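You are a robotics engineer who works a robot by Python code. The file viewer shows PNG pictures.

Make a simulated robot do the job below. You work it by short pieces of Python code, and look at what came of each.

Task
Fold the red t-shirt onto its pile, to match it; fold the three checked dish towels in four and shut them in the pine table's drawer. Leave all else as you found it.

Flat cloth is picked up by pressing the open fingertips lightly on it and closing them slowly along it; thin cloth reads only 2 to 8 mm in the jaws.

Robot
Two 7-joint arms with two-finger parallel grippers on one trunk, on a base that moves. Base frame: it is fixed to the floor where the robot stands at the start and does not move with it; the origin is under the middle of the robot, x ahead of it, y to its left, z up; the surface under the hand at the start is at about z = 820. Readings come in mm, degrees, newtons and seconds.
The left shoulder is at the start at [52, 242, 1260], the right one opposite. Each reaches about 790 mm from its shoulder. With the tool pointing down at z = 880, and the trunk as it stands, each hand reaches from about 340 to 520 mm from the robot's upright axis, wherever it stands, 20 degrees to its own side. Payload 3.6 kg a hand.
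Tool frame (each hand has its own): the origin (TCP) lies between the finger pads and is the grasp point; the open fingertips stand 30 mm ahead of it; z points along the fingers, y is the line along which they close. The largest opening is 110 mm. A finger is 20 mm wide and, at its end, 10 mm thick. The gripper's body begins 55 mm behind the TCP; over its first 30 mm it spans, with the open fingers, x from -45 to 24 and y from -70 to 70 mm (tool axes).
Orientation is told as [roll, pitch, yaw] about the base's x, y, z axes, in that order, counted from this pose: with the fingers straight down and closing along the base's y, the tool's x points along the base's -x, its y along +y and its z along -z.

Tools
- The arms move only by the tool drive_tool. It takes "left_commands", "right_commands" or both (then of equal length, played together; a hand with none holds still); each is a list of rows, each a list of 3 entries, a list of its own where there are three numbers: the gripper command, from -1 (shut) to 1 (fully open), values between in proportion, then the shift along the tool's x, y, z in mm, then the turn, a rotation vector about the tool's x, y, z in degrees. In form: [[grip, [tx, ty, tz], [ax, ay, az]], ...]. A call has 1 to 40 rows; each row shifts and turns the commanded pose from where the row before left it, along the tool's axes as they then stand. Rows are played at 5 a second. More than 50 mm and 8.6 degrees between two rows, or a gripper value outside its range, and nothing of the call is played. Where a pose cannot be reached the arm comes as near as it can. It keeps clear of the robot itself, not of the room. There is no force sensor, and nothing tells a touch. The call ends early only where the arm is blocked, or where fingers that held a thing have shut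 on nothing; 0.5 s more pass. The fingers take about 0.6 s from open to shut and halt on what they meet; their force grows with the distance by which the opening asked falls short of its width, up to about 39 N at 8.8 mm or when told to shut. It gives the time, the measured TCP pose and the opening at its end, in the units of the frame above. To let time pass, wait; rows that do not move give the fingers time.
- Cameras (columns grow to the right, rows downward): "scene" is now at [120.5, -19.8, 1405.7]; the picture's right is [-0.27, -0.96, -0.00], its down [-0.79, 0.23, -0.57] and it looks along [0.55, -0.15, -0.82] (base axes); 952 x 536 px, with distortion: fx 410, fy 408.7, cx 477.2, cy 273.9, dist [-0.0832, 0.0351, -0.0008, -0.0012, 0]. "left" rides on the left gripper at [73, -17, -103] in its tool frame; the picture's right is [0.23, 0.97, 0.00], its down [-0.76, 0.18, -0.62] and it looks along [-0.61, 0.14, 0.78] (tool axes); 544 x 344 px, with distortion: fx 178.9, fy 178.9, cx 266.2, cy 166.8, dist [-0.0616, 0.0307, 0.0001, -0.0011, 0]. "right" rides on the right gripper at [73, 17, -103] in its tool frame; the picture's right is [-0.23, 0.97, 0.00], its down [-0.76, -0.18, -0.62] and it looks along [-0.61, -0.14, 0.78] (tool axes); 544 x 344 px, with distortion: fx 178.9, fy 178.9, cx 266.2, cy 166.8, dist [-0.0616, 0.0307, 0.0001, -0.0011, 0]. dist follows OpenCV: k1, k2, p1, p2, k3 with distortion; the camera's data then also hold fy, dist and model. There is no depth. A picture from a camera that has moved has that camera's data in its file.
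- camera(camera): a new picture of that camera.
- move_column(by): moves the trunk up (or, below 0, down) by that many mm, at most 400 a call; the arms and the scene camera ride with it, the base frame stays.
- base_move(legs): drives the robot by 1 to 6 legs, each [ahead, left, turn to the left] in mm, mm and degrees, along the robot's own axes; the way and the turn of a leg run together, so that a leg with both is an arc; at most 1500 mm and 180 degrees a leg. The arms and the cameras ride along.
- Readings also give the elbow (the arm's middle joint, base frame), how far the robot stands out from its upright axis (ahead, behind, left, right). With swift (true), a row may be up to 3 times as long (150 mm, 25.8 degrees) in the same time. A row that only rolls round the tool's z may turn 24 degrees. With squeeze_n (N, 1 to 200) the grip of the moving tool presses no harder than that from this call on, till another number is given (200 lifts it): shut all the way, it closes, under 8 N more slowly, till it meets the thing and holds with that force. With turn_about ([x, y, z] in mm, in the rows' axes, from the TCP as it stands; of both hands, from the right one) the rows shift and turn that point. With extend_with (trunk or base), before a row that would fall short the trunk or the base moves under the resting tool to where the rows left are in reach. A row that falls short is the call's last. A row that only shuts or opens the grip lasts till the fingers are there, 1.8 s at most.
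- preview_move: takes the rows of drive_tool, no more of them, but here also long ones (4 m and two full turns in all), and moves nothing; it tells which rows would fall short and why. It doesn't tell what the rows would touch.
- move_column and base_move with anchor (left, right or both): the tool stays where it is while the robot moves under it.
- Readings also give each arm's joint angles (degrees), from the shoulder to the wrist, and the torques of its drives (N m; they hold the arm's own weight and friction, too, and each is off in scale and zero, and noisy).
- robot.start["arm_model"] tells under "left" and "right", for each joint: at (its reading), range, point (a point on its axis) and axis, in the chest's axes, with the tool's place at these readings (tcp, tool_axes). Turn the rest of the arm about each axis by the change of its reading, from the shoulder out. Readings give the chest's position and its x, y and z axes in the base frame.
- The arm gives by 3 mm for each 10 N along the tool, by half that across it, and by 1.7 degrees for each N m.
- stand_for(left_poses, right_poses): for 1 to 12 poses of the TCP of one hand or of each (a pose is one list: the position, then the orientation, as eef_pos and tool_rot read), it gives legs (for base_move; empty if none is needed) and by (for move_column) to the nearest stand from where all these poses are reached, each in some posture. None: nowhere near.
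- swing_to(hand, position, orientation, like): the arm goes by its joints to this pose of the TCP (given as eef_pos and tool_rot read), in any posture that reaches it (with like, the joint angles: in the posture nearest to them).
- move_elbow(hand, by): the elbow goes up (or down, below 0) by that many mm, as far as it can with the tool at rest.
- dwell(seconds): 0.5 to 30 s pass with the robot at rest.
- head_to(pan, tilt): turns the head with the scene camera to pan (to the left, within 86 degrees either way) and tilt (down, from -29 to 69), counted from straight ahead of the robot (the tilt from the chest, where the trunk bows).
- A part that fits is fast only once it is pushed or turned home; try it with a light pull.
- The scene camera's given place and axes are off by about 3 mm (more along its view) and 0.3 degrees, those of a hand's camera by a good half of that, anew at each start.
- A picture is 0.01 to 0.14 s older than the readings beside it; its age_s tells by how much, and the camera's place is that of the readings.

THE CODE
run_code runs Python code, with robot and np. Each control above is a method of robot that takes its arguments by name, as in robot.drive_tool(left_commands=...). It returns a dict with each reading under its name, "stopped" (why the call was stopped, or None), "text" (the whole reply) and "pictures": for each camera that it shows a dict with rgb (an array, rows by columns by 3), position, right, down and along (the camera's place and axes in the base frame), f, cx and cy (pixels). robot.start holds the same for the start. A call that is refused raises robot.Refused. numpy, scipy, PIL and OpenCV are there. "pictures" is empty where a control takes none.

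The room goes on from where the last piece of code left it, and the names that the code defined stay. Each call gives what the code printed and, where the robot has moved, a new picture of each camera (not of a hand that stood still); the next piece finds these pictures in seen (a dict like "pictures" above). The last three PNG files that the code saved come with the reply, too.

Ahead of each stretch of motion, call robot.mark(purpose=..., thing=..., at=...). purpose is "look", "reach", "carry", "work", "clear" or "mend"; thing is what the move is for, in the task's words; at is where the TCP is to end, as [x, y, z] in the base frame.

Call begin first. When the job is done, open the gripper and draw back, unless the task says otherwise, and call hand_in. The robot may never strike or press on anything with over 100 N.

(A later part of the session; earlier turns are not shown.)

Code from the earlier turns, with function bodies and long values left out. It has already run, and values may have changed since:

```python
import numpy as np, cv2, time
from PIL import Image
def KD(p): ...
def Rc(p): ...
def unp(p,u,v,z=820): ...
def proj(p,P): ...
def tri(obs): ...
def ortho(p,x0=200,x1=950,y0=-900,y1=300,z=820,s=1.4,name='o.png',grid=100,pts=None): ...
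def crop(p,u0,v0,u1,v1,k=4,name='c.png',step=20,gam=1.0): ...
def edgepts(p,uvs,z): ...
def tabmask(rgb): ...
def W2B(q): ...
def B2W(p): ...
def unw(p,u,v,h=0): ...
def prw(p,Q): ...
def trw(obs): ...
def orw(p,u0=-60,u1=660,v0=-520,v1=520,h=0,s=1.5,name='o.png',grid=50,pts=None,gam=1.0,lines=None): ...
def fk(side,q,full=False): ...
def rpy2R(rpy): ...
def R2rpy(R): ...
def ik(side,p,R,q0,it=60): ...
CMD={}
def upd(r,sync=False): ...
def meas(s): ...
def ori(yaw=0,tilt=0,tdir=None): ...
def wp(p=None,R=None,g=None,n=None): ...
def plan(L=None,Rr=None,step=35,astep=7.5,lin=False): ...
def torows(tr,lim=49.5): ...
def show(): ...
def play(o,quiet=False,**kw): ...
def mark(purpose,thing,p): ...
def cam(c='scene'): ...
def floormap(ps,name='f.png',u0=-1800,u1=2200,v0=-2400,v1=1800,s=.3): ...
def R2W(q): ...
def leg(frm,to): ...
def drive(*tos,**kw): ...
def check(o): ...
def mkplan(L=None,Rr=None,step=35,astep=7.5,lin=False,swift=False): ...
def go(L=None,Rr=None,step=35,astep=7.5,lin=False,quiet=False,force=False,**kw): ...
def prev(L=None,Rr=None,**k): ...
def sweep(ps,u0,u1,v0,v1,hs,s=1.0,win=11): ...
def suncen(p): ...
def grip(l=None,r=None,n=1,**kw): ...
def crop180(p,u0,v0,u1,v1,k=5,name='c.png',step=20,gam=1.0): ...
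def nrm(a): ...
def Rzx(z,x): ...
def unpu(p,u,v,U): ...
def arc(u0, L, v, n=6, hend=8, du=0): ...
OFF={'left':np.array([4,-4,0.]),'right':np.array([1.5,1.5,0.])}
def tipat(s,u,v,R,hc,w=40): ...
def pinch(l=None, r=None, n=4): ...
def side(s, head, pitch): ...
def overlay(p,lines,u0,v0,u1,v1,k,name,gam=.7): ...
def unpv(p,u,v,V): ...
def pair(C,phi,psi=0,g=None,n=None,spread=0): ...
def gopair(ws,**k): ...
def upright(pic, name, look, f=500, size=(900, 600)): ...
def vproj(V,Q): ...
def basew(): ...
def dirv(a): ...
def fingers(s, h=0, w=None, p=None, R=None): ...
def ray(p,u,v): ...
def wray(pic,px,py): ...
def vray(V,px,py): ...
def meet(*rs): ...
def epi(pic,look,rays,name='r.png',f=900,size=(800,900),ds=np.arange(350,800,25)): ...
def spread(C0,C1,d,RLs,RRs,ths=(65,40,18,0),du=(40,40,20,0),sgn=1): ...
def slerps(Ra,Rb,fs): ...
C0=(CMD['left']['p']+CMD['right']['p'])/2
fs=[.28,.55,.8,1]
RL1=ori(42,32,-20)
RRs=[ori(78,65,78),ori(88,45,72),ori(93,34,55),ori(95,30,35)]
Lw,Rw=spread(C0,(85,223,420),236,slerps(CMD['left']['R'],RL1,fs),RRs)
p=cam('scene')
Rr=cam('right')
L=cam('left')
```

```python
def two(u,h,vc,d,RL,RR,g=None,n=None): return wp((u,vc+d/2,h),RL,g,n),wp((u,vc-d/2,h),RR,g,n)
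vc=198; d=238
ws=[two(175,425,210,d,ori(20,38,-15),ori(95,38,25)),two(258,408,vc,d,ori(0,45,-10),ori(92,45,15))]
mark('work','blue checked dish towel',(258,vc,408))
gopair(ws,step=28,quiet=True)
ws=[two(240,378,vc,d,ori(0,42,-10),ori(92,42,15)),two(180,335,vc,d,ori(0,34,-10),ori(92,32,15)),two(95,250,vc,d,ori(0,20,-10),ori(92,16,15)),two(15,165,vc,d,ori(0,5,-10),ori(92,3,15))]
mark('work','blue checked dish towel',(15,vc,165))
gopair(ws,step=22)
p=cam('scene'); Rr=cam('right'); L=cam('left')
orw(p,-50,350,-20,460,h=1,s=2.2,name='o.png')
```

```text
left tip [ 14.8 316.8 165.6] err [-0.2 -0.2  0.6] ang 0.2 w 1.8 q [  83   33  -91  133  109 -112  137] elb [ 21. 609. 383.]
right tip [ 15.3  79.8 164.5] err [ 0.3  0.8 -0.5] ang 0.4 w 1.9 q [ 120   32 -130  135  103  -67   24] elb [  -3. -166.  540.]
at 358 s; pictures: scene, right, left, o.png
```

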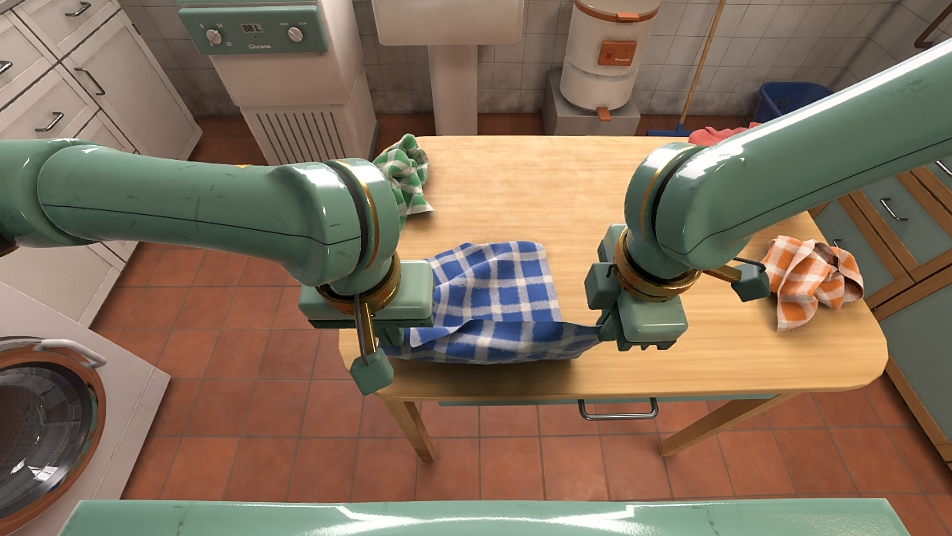

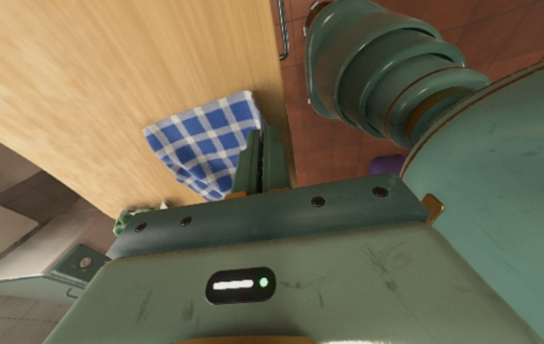

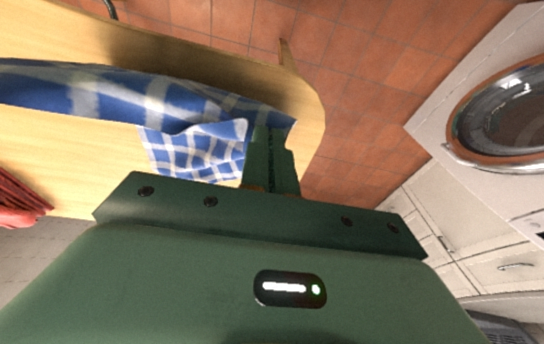

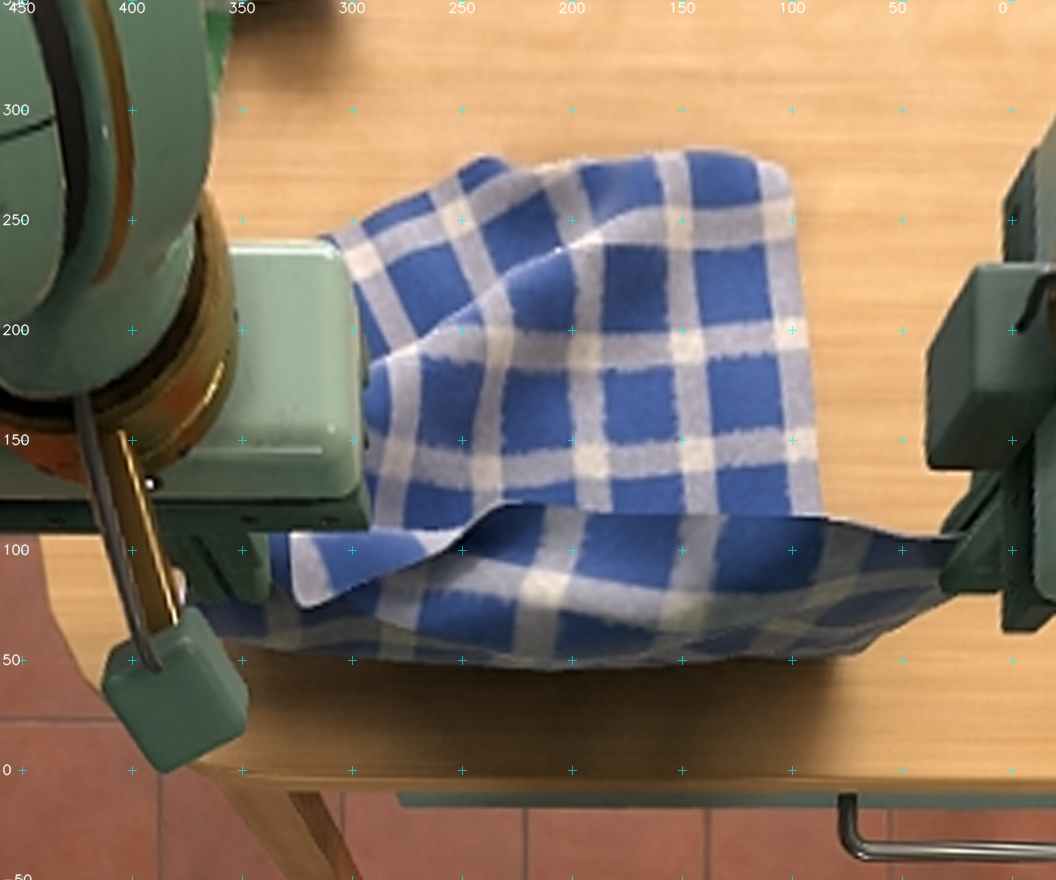

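```python
crop(p,410,220,590,340,5,'c.png',gam=.8)
upright(Rr,'r.png',(200,200,0),f=1100,size=(1000,700)); upright(L,'l.png',(200,220,0),f=1100,size=(1000,700));
```

```text
at 358 s; pictures: c.png, r.png, l.png
```

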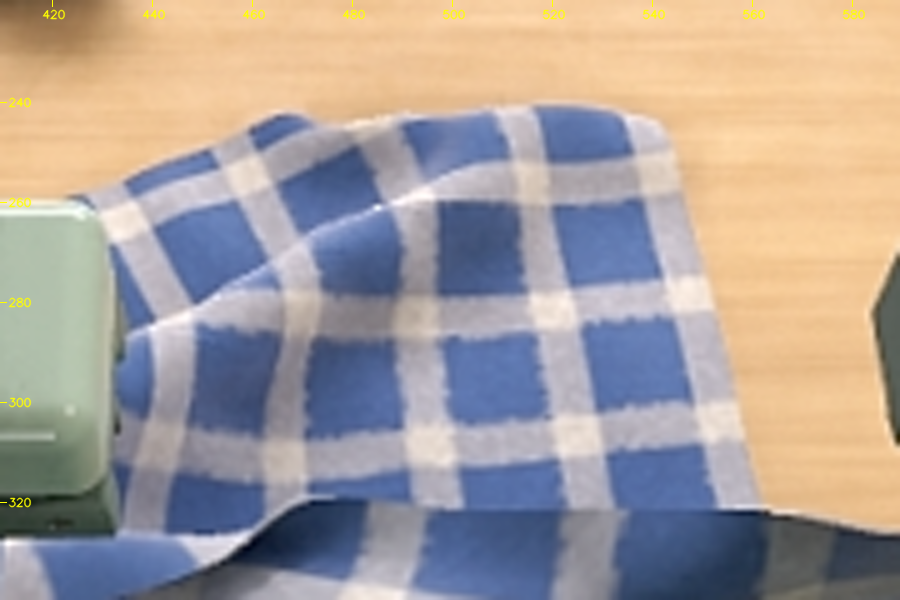

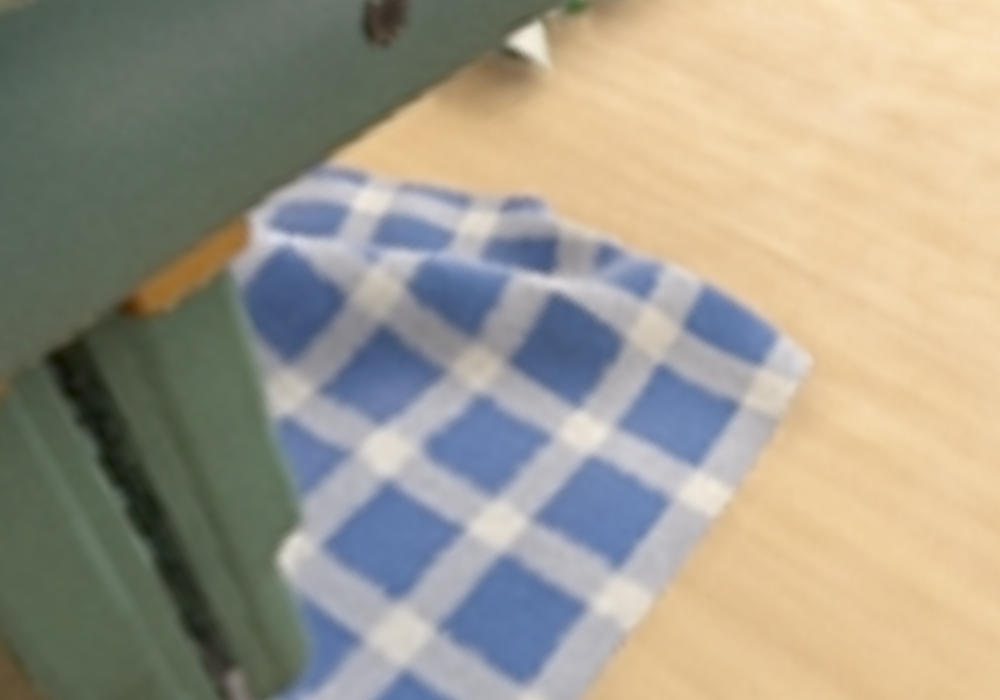

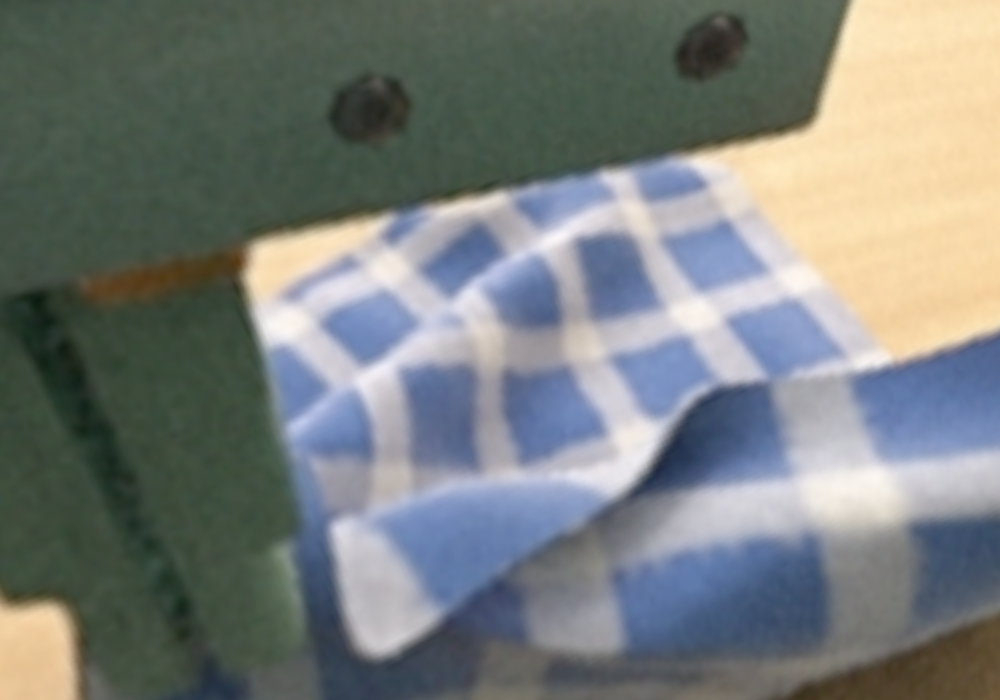

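```python
vc=172
ws=[two(-35,270,190,d,ori(0,-6,0),ori(92,-6,0)),two(-72,380,vc,d,ori(0,-10,0),ori(92,-10,0)),two(-75,330,vc,d,ori(0,-12,0),ori(92,-12,0)),two(-70,250,vc,d,ori(0,-12,0),ori(92,-12,0))]
mark('mend','blue checked dish towel',(-70,vc,250))
gopair(ws,step=25)
p=cam('scene'); Rr=cam('right'); L=cam('left')
```

```text
PREVIEW: left hand would fall short: row 10 (row 10: joint 5 at its end (1 is at the shoulder); short by 5.0 mm and 1.0 degrees; another posture of the arm reaches the last pose; with extend_with the robot looks for a place from which the rows are in reach)
right hand would fall short: row 9, 10 (row 9: joint 5 at its end (1 is at the shoulder); short by 14.0 mm and 1.0 degrees; another posture of the arm reaches the last pose; with extend_with the robot looks for a place from which the rows are in reach)
Traceback (most recent call last):
  File "code120", line 4, in <module>
    gopair(ws,step=25)
    ~~~~~~^^^^^^^^^^^^
  File "code75", line 7, in gopair
    def gopair(ws,**k): return go([w[0] for w in ws],[w[1] for w in ws],**k)
                               ~~^^^^^^^^^^^^^^^^^^^^^^^^^^^^^^^^^^^^^^^^^^^
  File "code15", line 20, in go
    print('PREVIEW:',t[:900]); raise RuntimeError('not in reach; nothing moved')
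                               ^^^^^^^^^^^^^^^^^^^^^^^^^^^^^^^^^^^^^^^^^^^^^^^^^
RuntimeError: not in reach; nothing moved
at 359 s; pictures: scene
```

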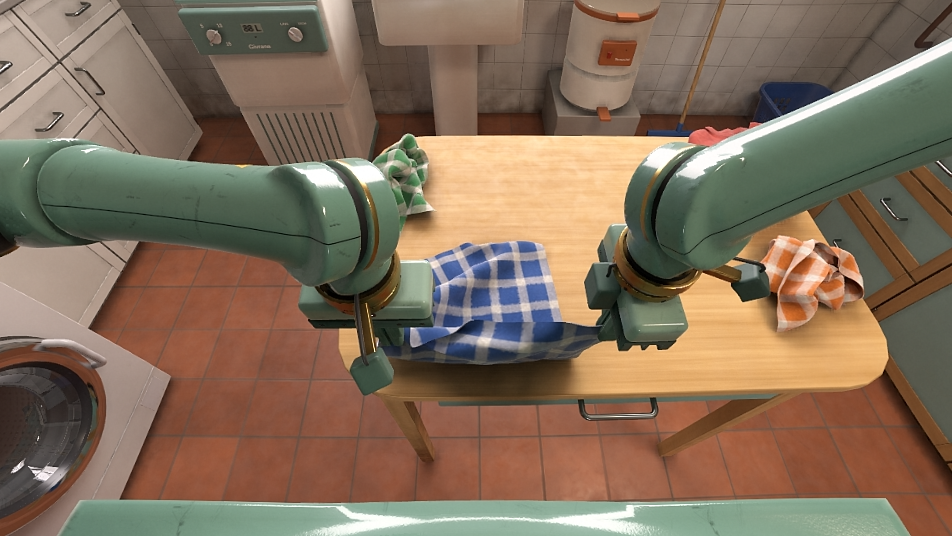

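```python
mark('mend','blue checked dish towel',(-170,172,235))
gopair([two(15,235,198,d,ori(0,3,-10),ori(92,2,15))],step=30,quiet=True)
drive((-488,203,0))
p=cam('scene'); Rr=cam('right'); L=cam('left'); show()
```

```text
base [-492.2  201.1   -0.5] None [400.0, 310.0, 450.0, 480.0]
left tip [-169.1  294.5  234.6] err [0. 0. 0.] ang 0.0 w 1.8 q [  95   33  -86  132  126 -113  137] elb [-159.  586.  441.]
right tip [-167.1   57.5  234.5] err [0. 0. 0.] ang 0.0 w 1.9 q [ 131   35 -125  135  121  -72   17] elb [-216. -200.  585.]
at 362 s; pictures: scene, right, left
```

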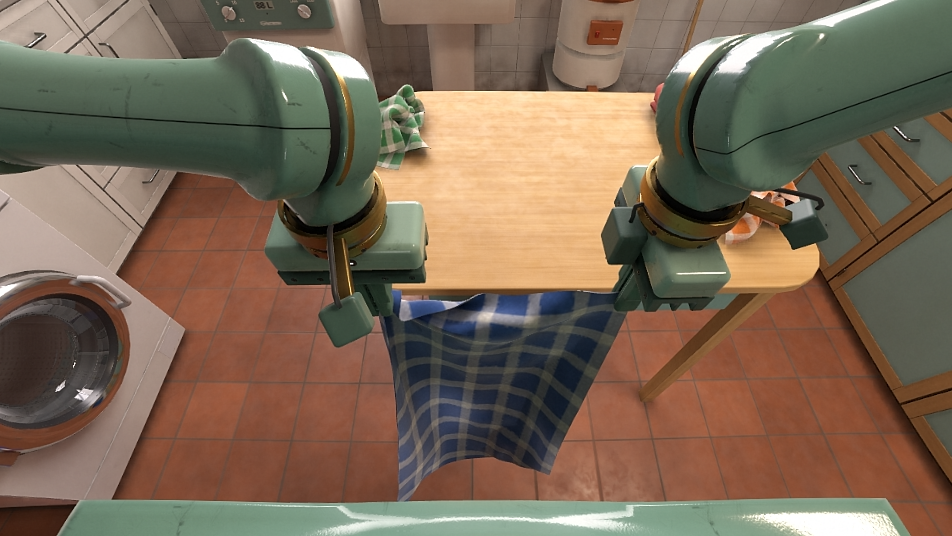

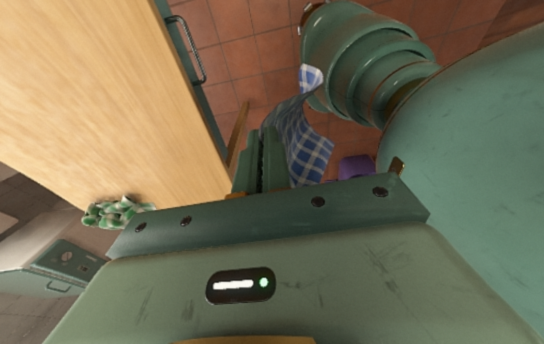

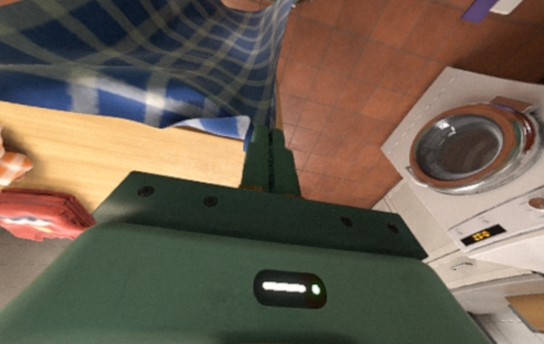

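```python
mark('work','blue checked dish towel',(285,172,130))
ws=[two(-80,160,174,d,ori(0,12,-10),ori(92,12,15)),two(10,130,173,d,ori(0,24,-10),ori(92,24,15)),two(85,125,172,d,ori(0,32,-10),ori(92,32,15))]
gopair(ws,step=28,quiet=True)
drive((-292,200,0))
p=cam('scene'); Rr=cam('right'); L=cam('left'); show()
orw(p,-50,400,-40,440,h=1,s=2.2,name='o.png')
```

```text
base [-294.5  201.9   -0.4] None [590.0, 320.0, 430.0, 470.0]
left tip [282.9 292.7 125.4] err [0. 0. 0.] ang 0.0 w 1.8 q [ 70  28 -80  96  66 -87  95] elb [ 23. 563. 323.]
right tip [283.8  54.7 124.9] err [0. 0. 0.] ang 0.0 w 1.9 q [ 102   32 -124   98   70  -50    8] elb [  34. -186.  459.]
at 368 s; pictures: scene, right, left, o.png
```

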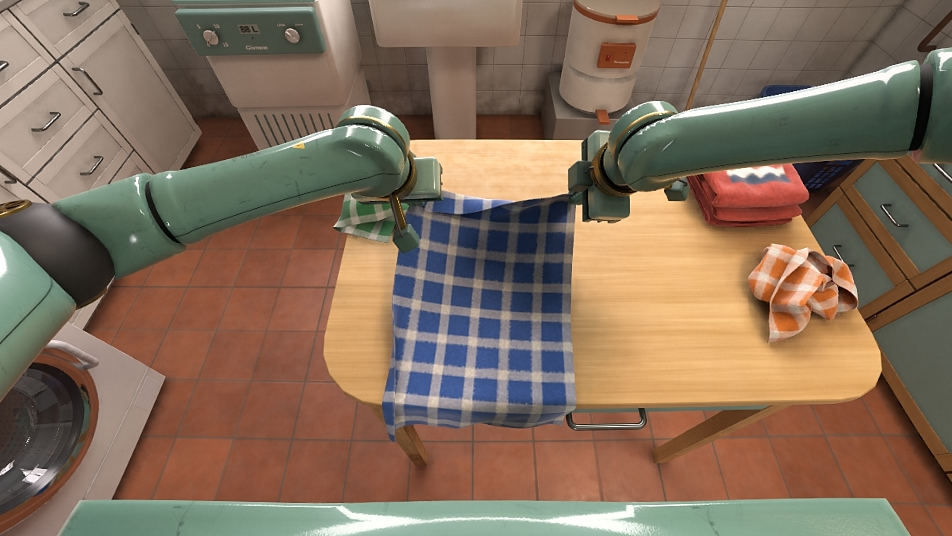

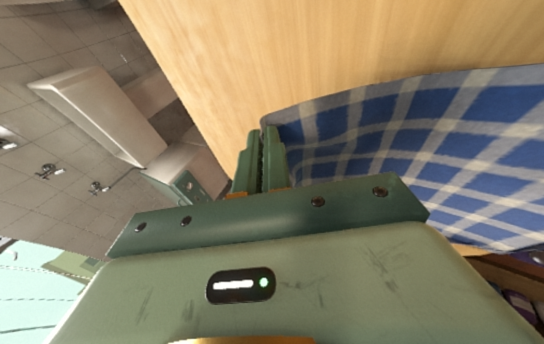

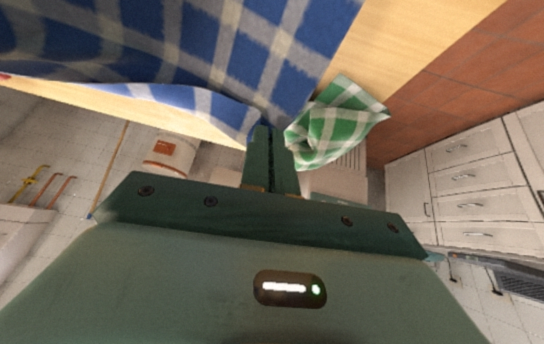

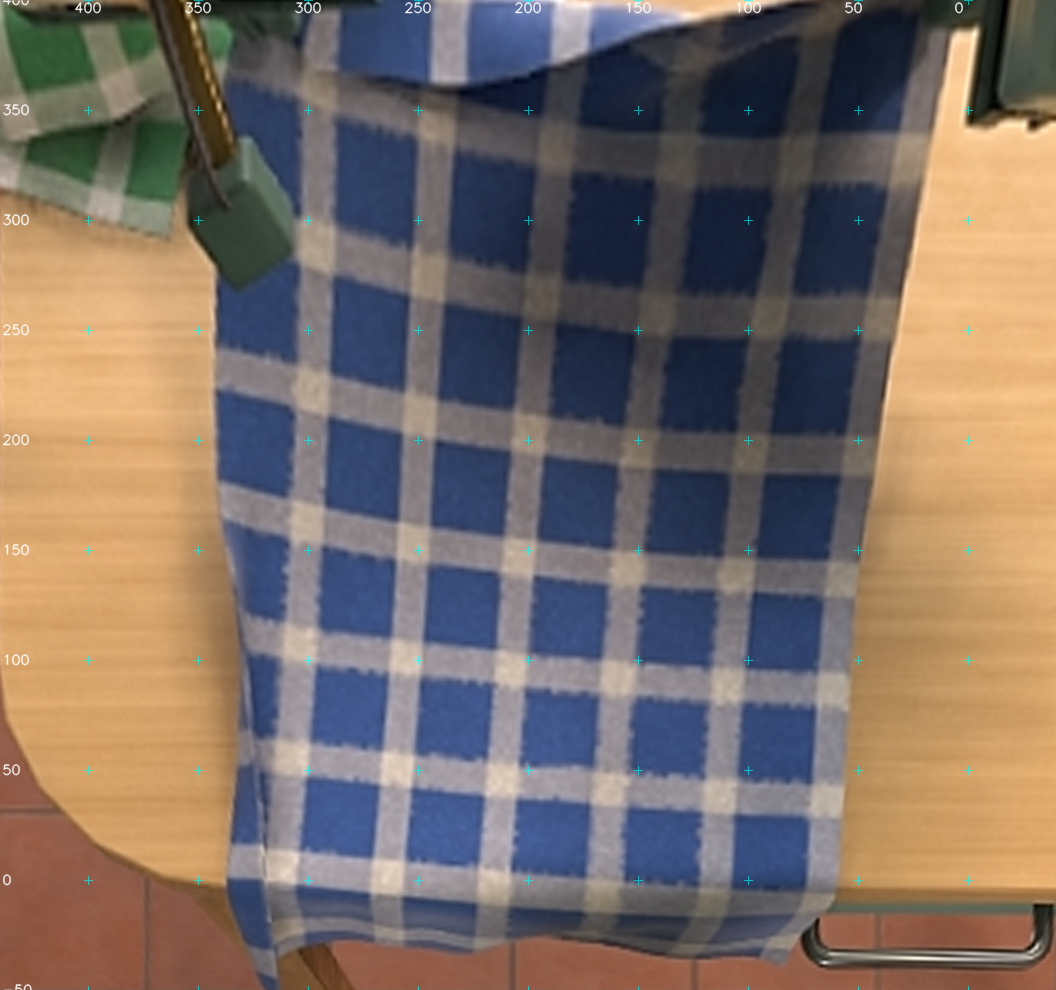

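```python
mark('work','blue checked dish towel',(378,170,122))
gopair([two(378,122,170,d,ori(0,50,-8),ori(92,50,10))],step=20)
p=cam('scene'); Rr=cam('right'); L=cam('left')
orw(p,-50,400,-40,440,h=1,s=2.2,name='o.png')
```

```text
left tip [376.5 288.6 123.1] err [-1.5 -0.4  1.1] ang 0.1 w 1.8 q [ 67  22 -79  79  39 -64  89] elb [ 26. 532. 304.]
right tip [376.4  50.9 122.8] err [-1.6 -0.1  0.8] ang 0.2 w 1.9 q [  91   29 -117   83   40  -44   17] elb [  41. -168.  405.]
at 370 s; pictures: scene, right, left, o.png
```

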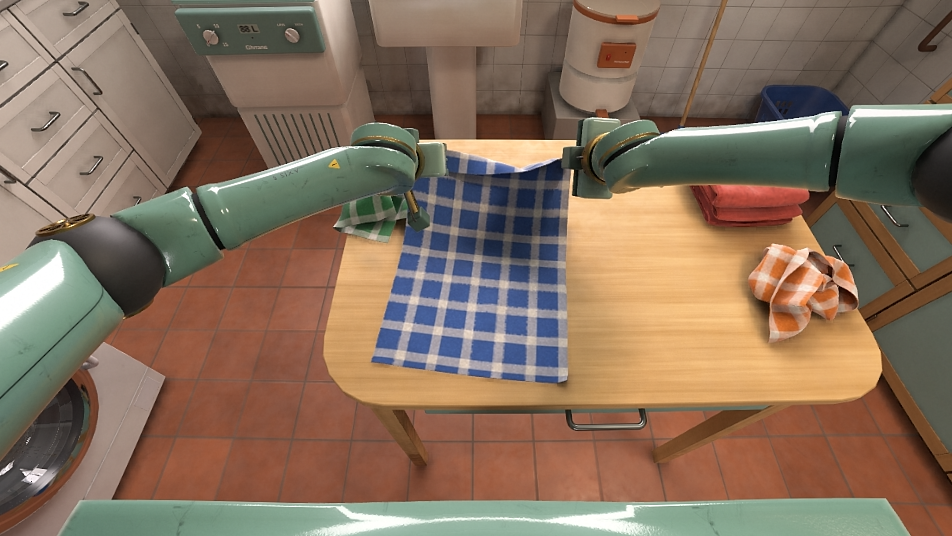

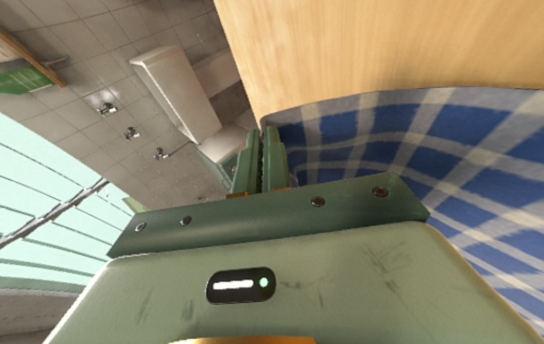

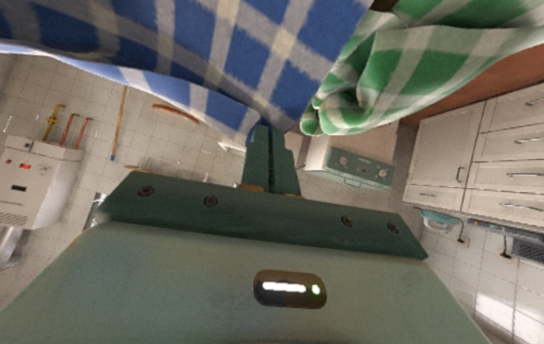

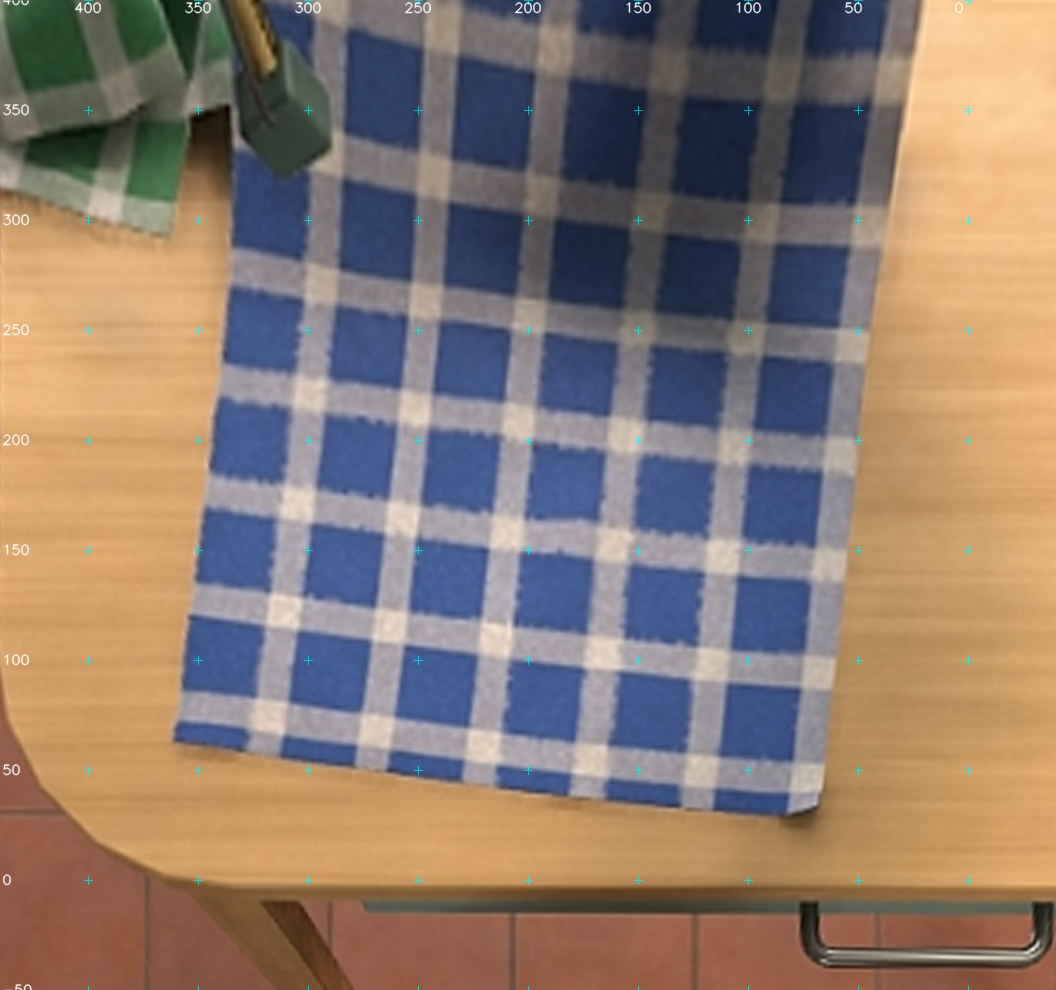

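```python
cL=np.array([63,361,0.]); cR=np.array([28,68,0.]); el=nrm(np.array([293,-35,0.])); et=nrm(cL-cR); ang=np.degrees(np.arctan2(el[1],el[0]))
def PL(s,h): return cL+s*el-47*et+[0,0,h]+OFF['left']
def PR(s,h): return cR+s*el+12*et+[0,0,h]+OFF['right']
sl=[(255,122),(199,122),(135,98),(85,58),(52,24)]; sr=[(270,140),(199,145),(120,118),(60,65),(24,24)]; tl=[42,34,28,28,30]
Lw=[wp(PL(*a),ori(ang,t,ang)) for a,t in zip(sl,tl)]; Rw=[wp(PR(*a),ori(90+ang,t,ang)) for a,t in zip(sr,tl)]
print([round(np.linalg.norm(a['p']-b['p'])) for a,b in zip(Lw,Rw)])
mark('work','blue checked dish towel',(Lw[-1]['p']+Rw[-1]['p'])/2)
go(Lw,Rw,step=22)
p=cam('scene'); Rr=cam('right'); L=cam('left')
orw(p,-30,320,0,420,h=4,s=2.5,name='o.png',pts=[cL,cR])
a,_=upright(L,None,(90,320,5),f=500,size=(900,520)); b_,_=upright(Rr,None,(50,90,5),f=500,size=(900,520)); Image.fromarray(np.vstack([a,b_])).save('h.png')
```

```text
[232, 232, 232, 233, 233]
left tip [111.  304.3  24.5] err [-2.   0.2  0.5] ang 0.3 w 1.8 q [ 54  35 -92 119  48 -97 113] elb [-38. 599. 261.]
right tip [53.7 78.4 24.2] err [-1.1 -0.2  0.2] ang 0.2 w 1.9 q [  79   25 -127  127   56 -102   70] elb [  33. -153.  344.]
at 374 s; pictures: scene, right, left, o.png, h.png
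```

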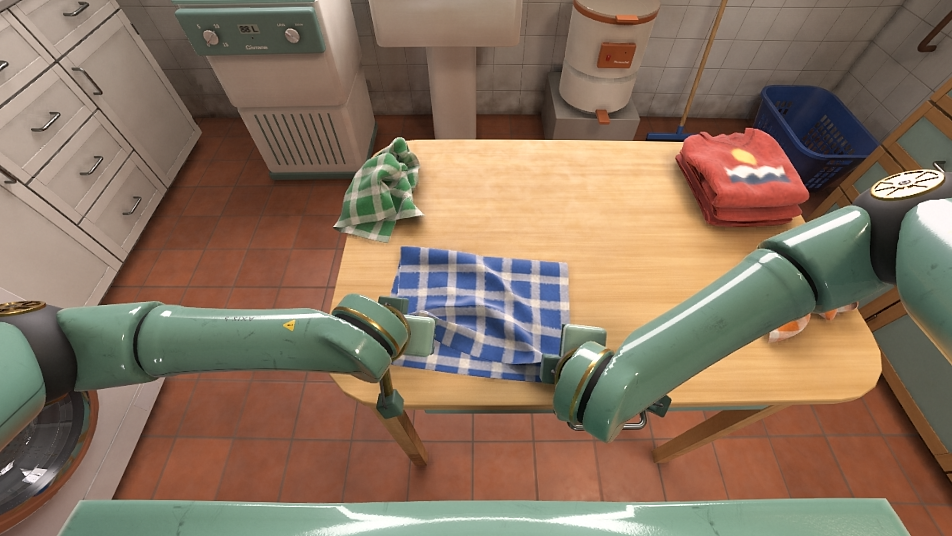

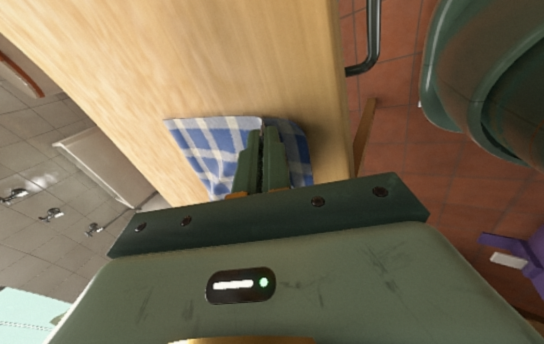

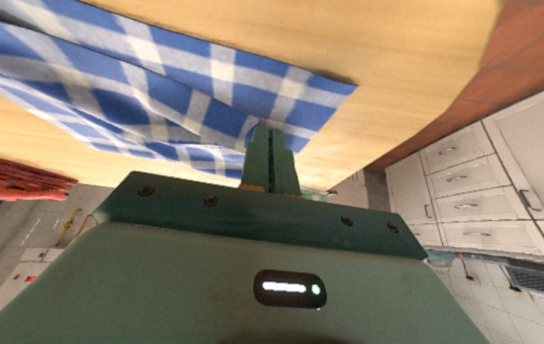

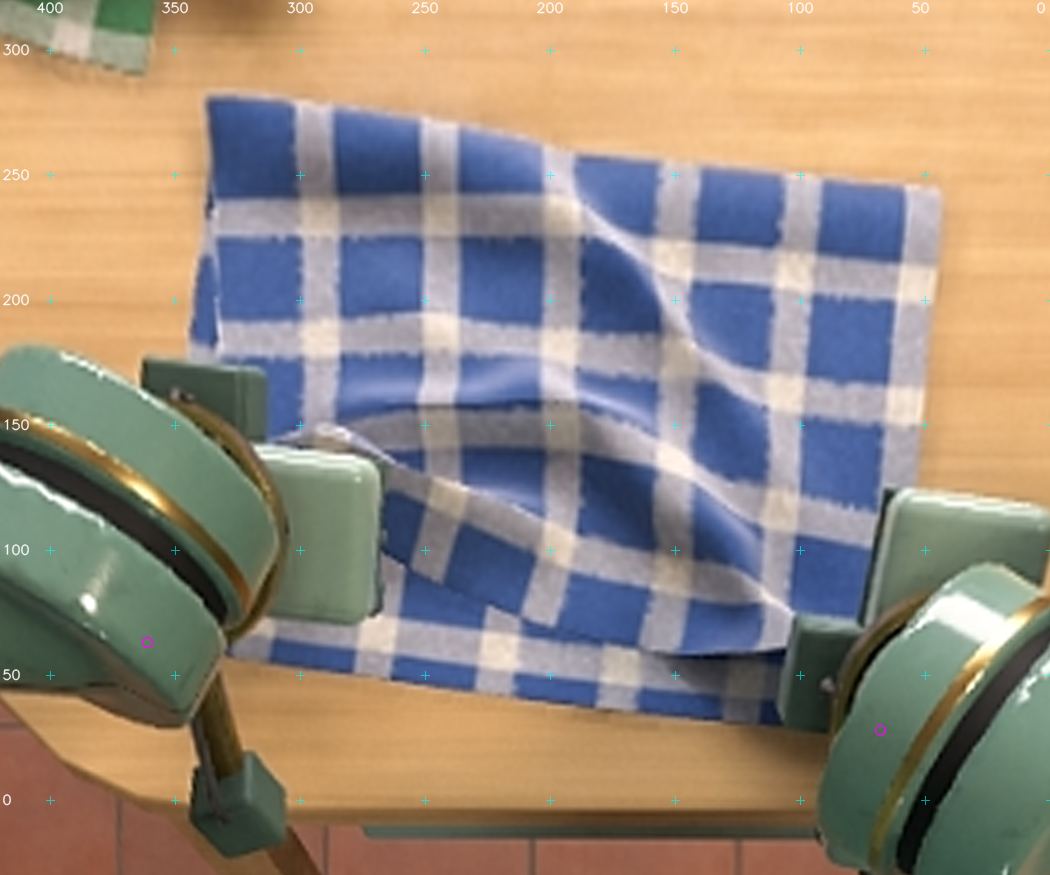

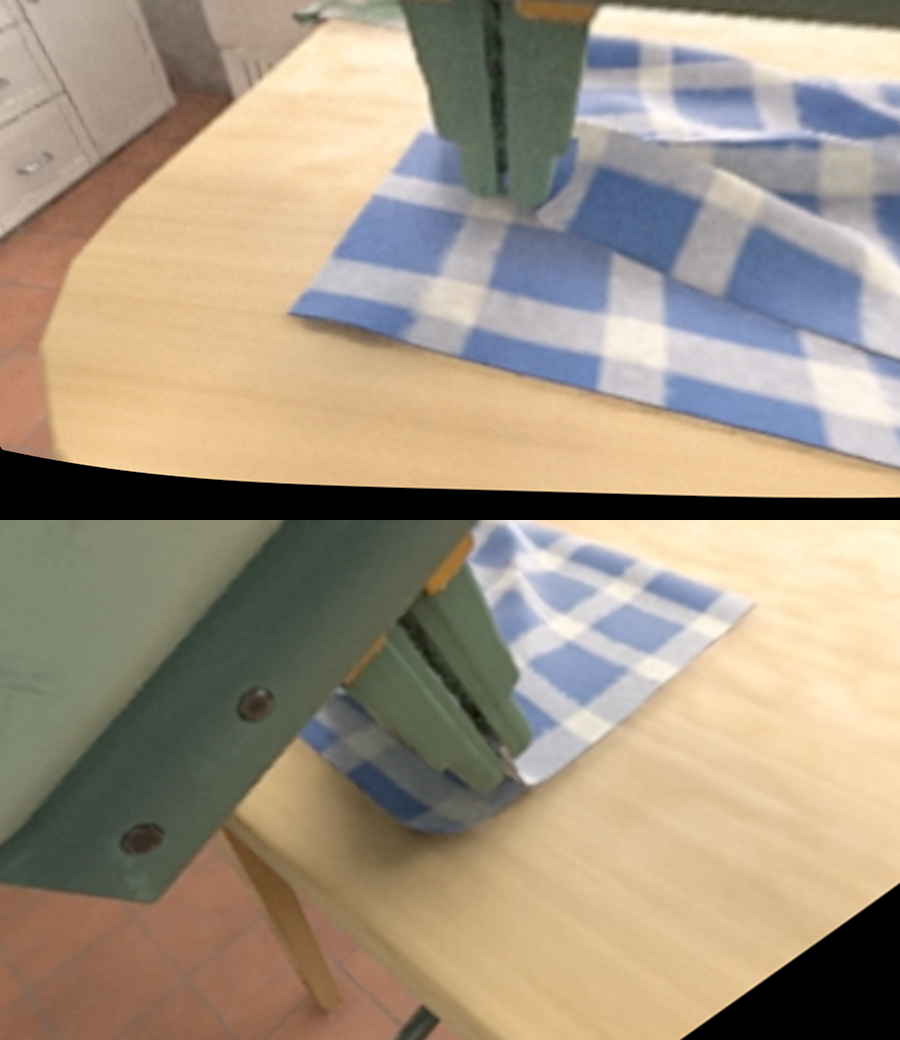

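```python
mark('work','blue checked dish towel',PL(8,15))
go([wp(PL(22,20)+8*et),wp(PL(8,14)+11*et)],[wp(PR(25,19)),wp(PR(25,15))],step=14)
p=cam('scene'); Rr=cam('right'); L=cam('left')
orw(p,-30,320,0,420,h=6,s=2.5,name='o.png',pts=[cL,cR])
a,_=upright(L,None,(90,320,5),f=500,size=(900,520)); b_,_=upright(Rr,None,(50,90,5),f=500,size=(900,520)); Image.fromarray(np.vstack([a,b_])).save('h.png')
```

```text
left tip [ 69.2 319.8  14.8] err [-1.5 -0.5  0.8] ang 0.4 w 1.8 q [ 49  39 -94 125  42 -99 116] elb [-62. 616. 251.]
right tip [55.2 78.6 16.2] err [-0.5  0.1  1.2] ang 0.2 w 1.9 q [  78   25 -127  126   54 -101   69] elb [  32. -151.  339.]
at 376 s; pictures: scene, right, left, o.png, h.png
```

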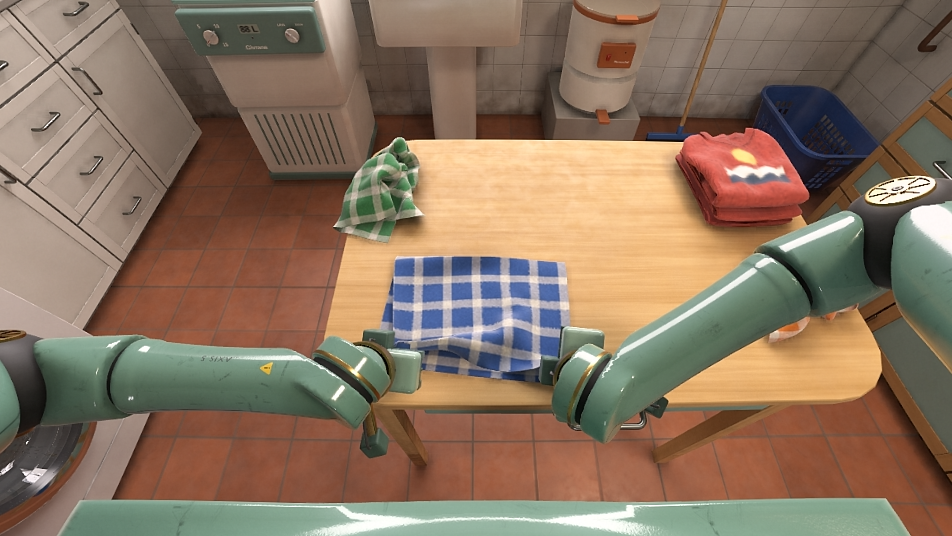

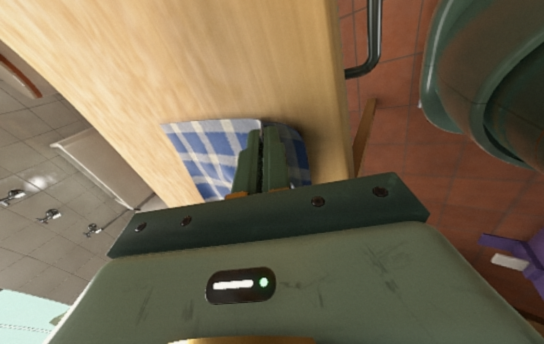

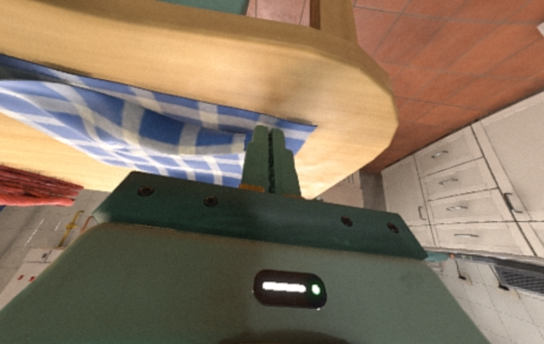

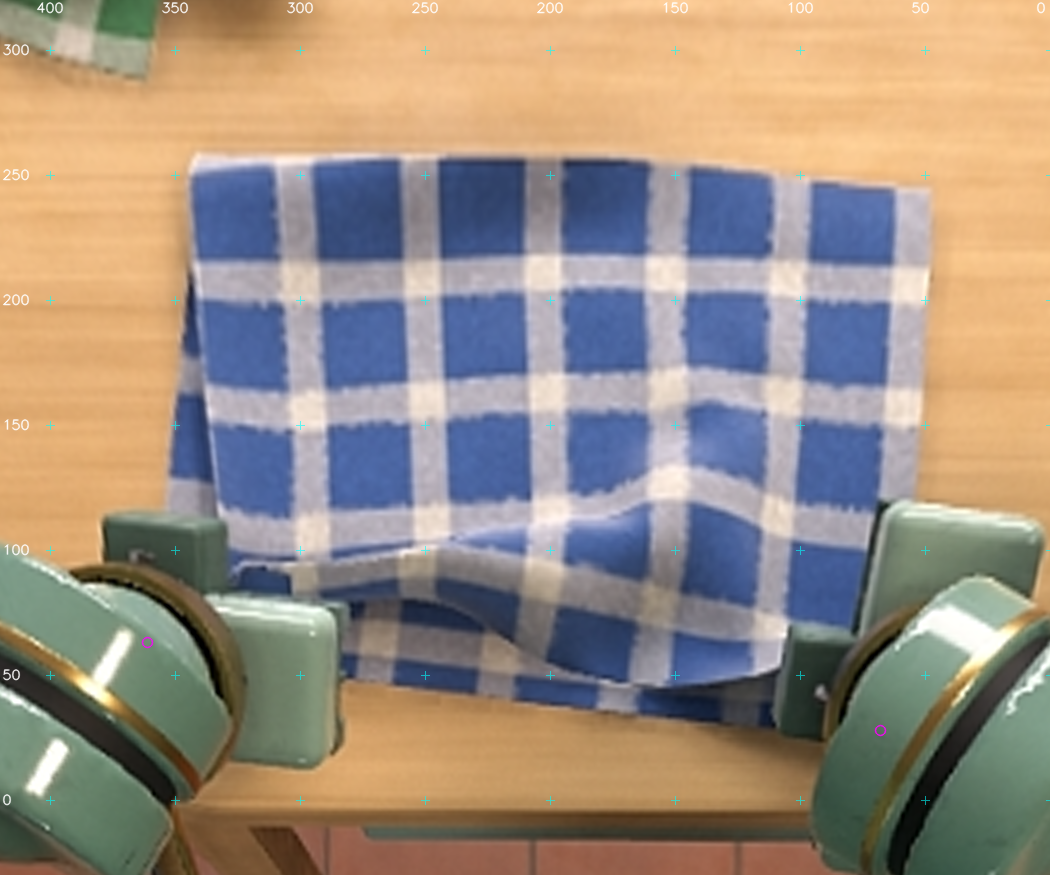

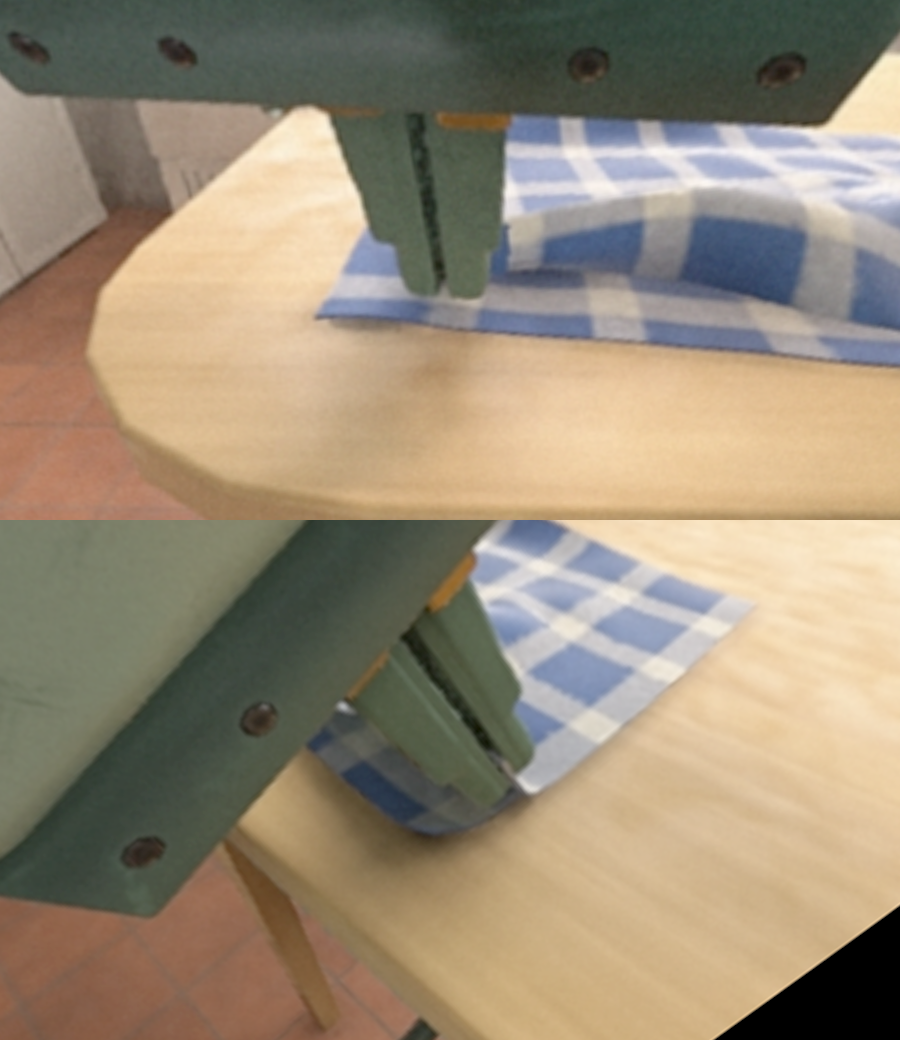

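```python
mark('mend','blue checked dish towel',PL(0,100))
q=PL(10,34)+22*et
go([wp(q,ori(-55,15,-20)),wp(q+[0,0,2],None,g=28,n=2),wp(q+[-12,10,45],ori(-70,12,-30),g=34),wp(q+[-15,25,85],ori(-90,10,-60),g=36)],None,step=25)
p=cam('scene'); L=cam('left')
orw(p,-30,320,0,420,h=6,s=2.5,name='o.png',pts=[cL,cR])
orw(L,-30,200,220,420,h=4,s=4,name='l.png',grid=20)
```

```text
left tip [ 56.8 355.5 119.9] err [-2.1 -0.5  0.9] ang 0.2 w 34.8 q [ 82  51 -98 131  93 -86  18] elb [-29. 666. 386.]
right tip [54.8 78.5 16.1] err [-1.   0.1  1.1] ang 0.2 w 1.9 q [  78   25 -127  126   55 -101   70] elb [  32. -152.  339.]
at 380 s; pictures: scene, left, o.png, l.png
```

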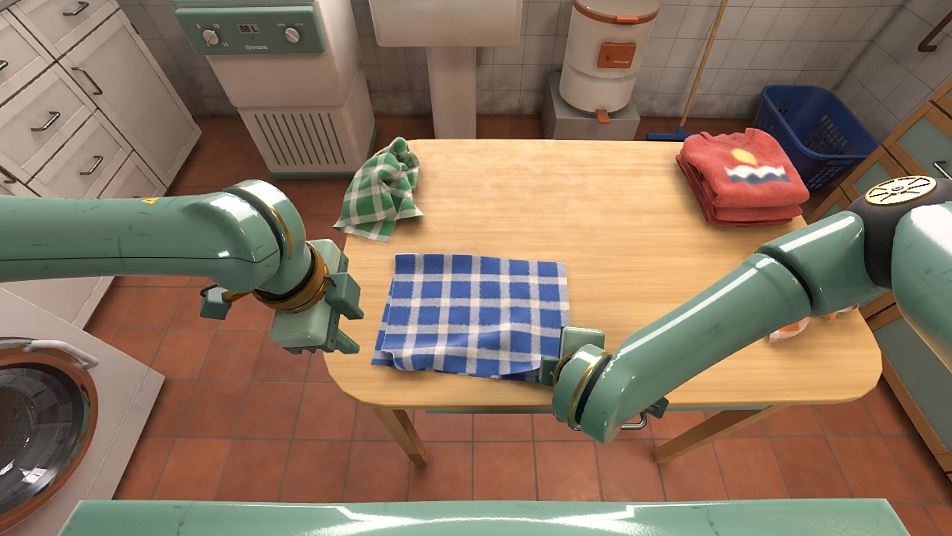

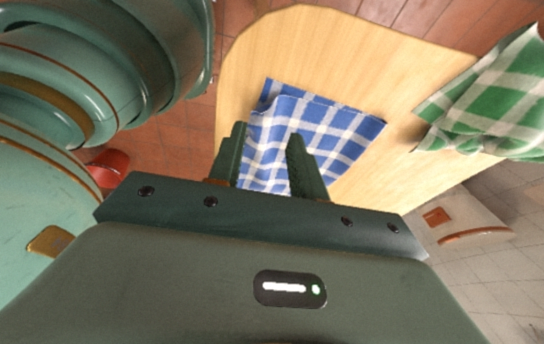

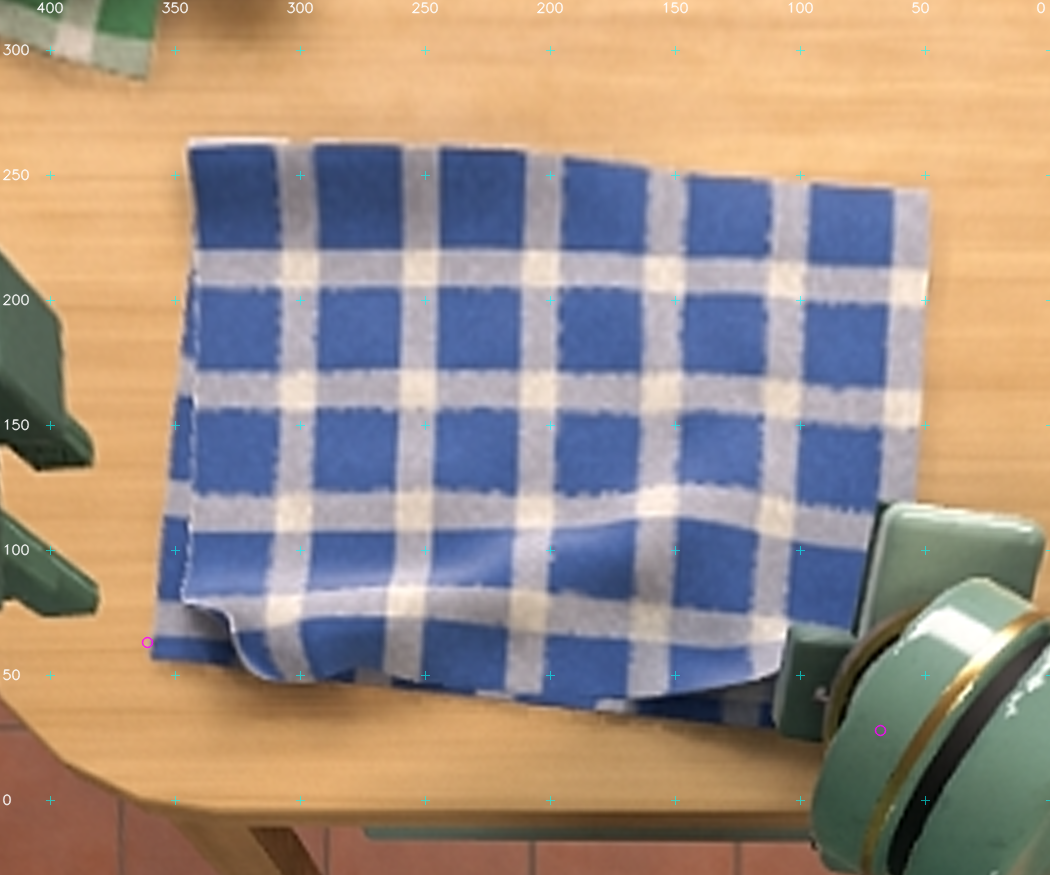

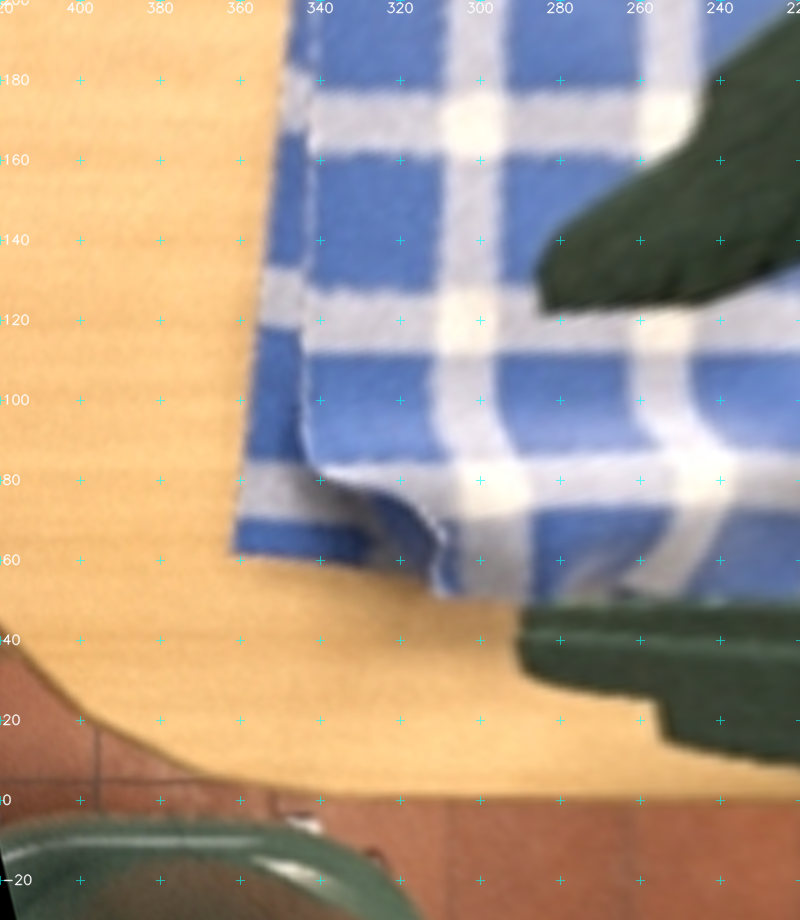

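```python
RL=ori(-94,0); q=np.array([71,290,7.5])+OFF['left']+[-1,2,0]
mark('mend','blue checked dish towel',q)
go([wp(q+[0,10,45],RL,g=46),wp(q,RL,g=46)],None,step=28,quiet=True)
pinch(l=0,n=4)
go([wp(q+[14,8,35]),wp(q+[32,13,68],ori(-96,-10,0))],[wp(CMD['right']['p']+[3,0,8]),wp(CMD['right']['p']+[5,0,14])],step=20)
p=cam('scene'); L=cam('left')
crop(p,340,230,600,400,4,'c.png'); upright(L,'l.png',(100,320,40),f=450,size=(900,600));
```

```text
widths 2.8 1.9
left tip [103.5 297.   75.9] err [-2.5 -4.   0.4] ang 0.5 w 2.7 q [  82   27 -100   99  114  -95    5] elb [ 40. 559. 367.]
right tip [60.6 82.  31.2] err [-0.2  3.5  2.2] ang 1.0 w 2.0 q [  80   26 -126  127   56 -101   69] elb [  35. -155.  349.]
at 395 s; pictures: scene, right, left, c.png, l.png
```

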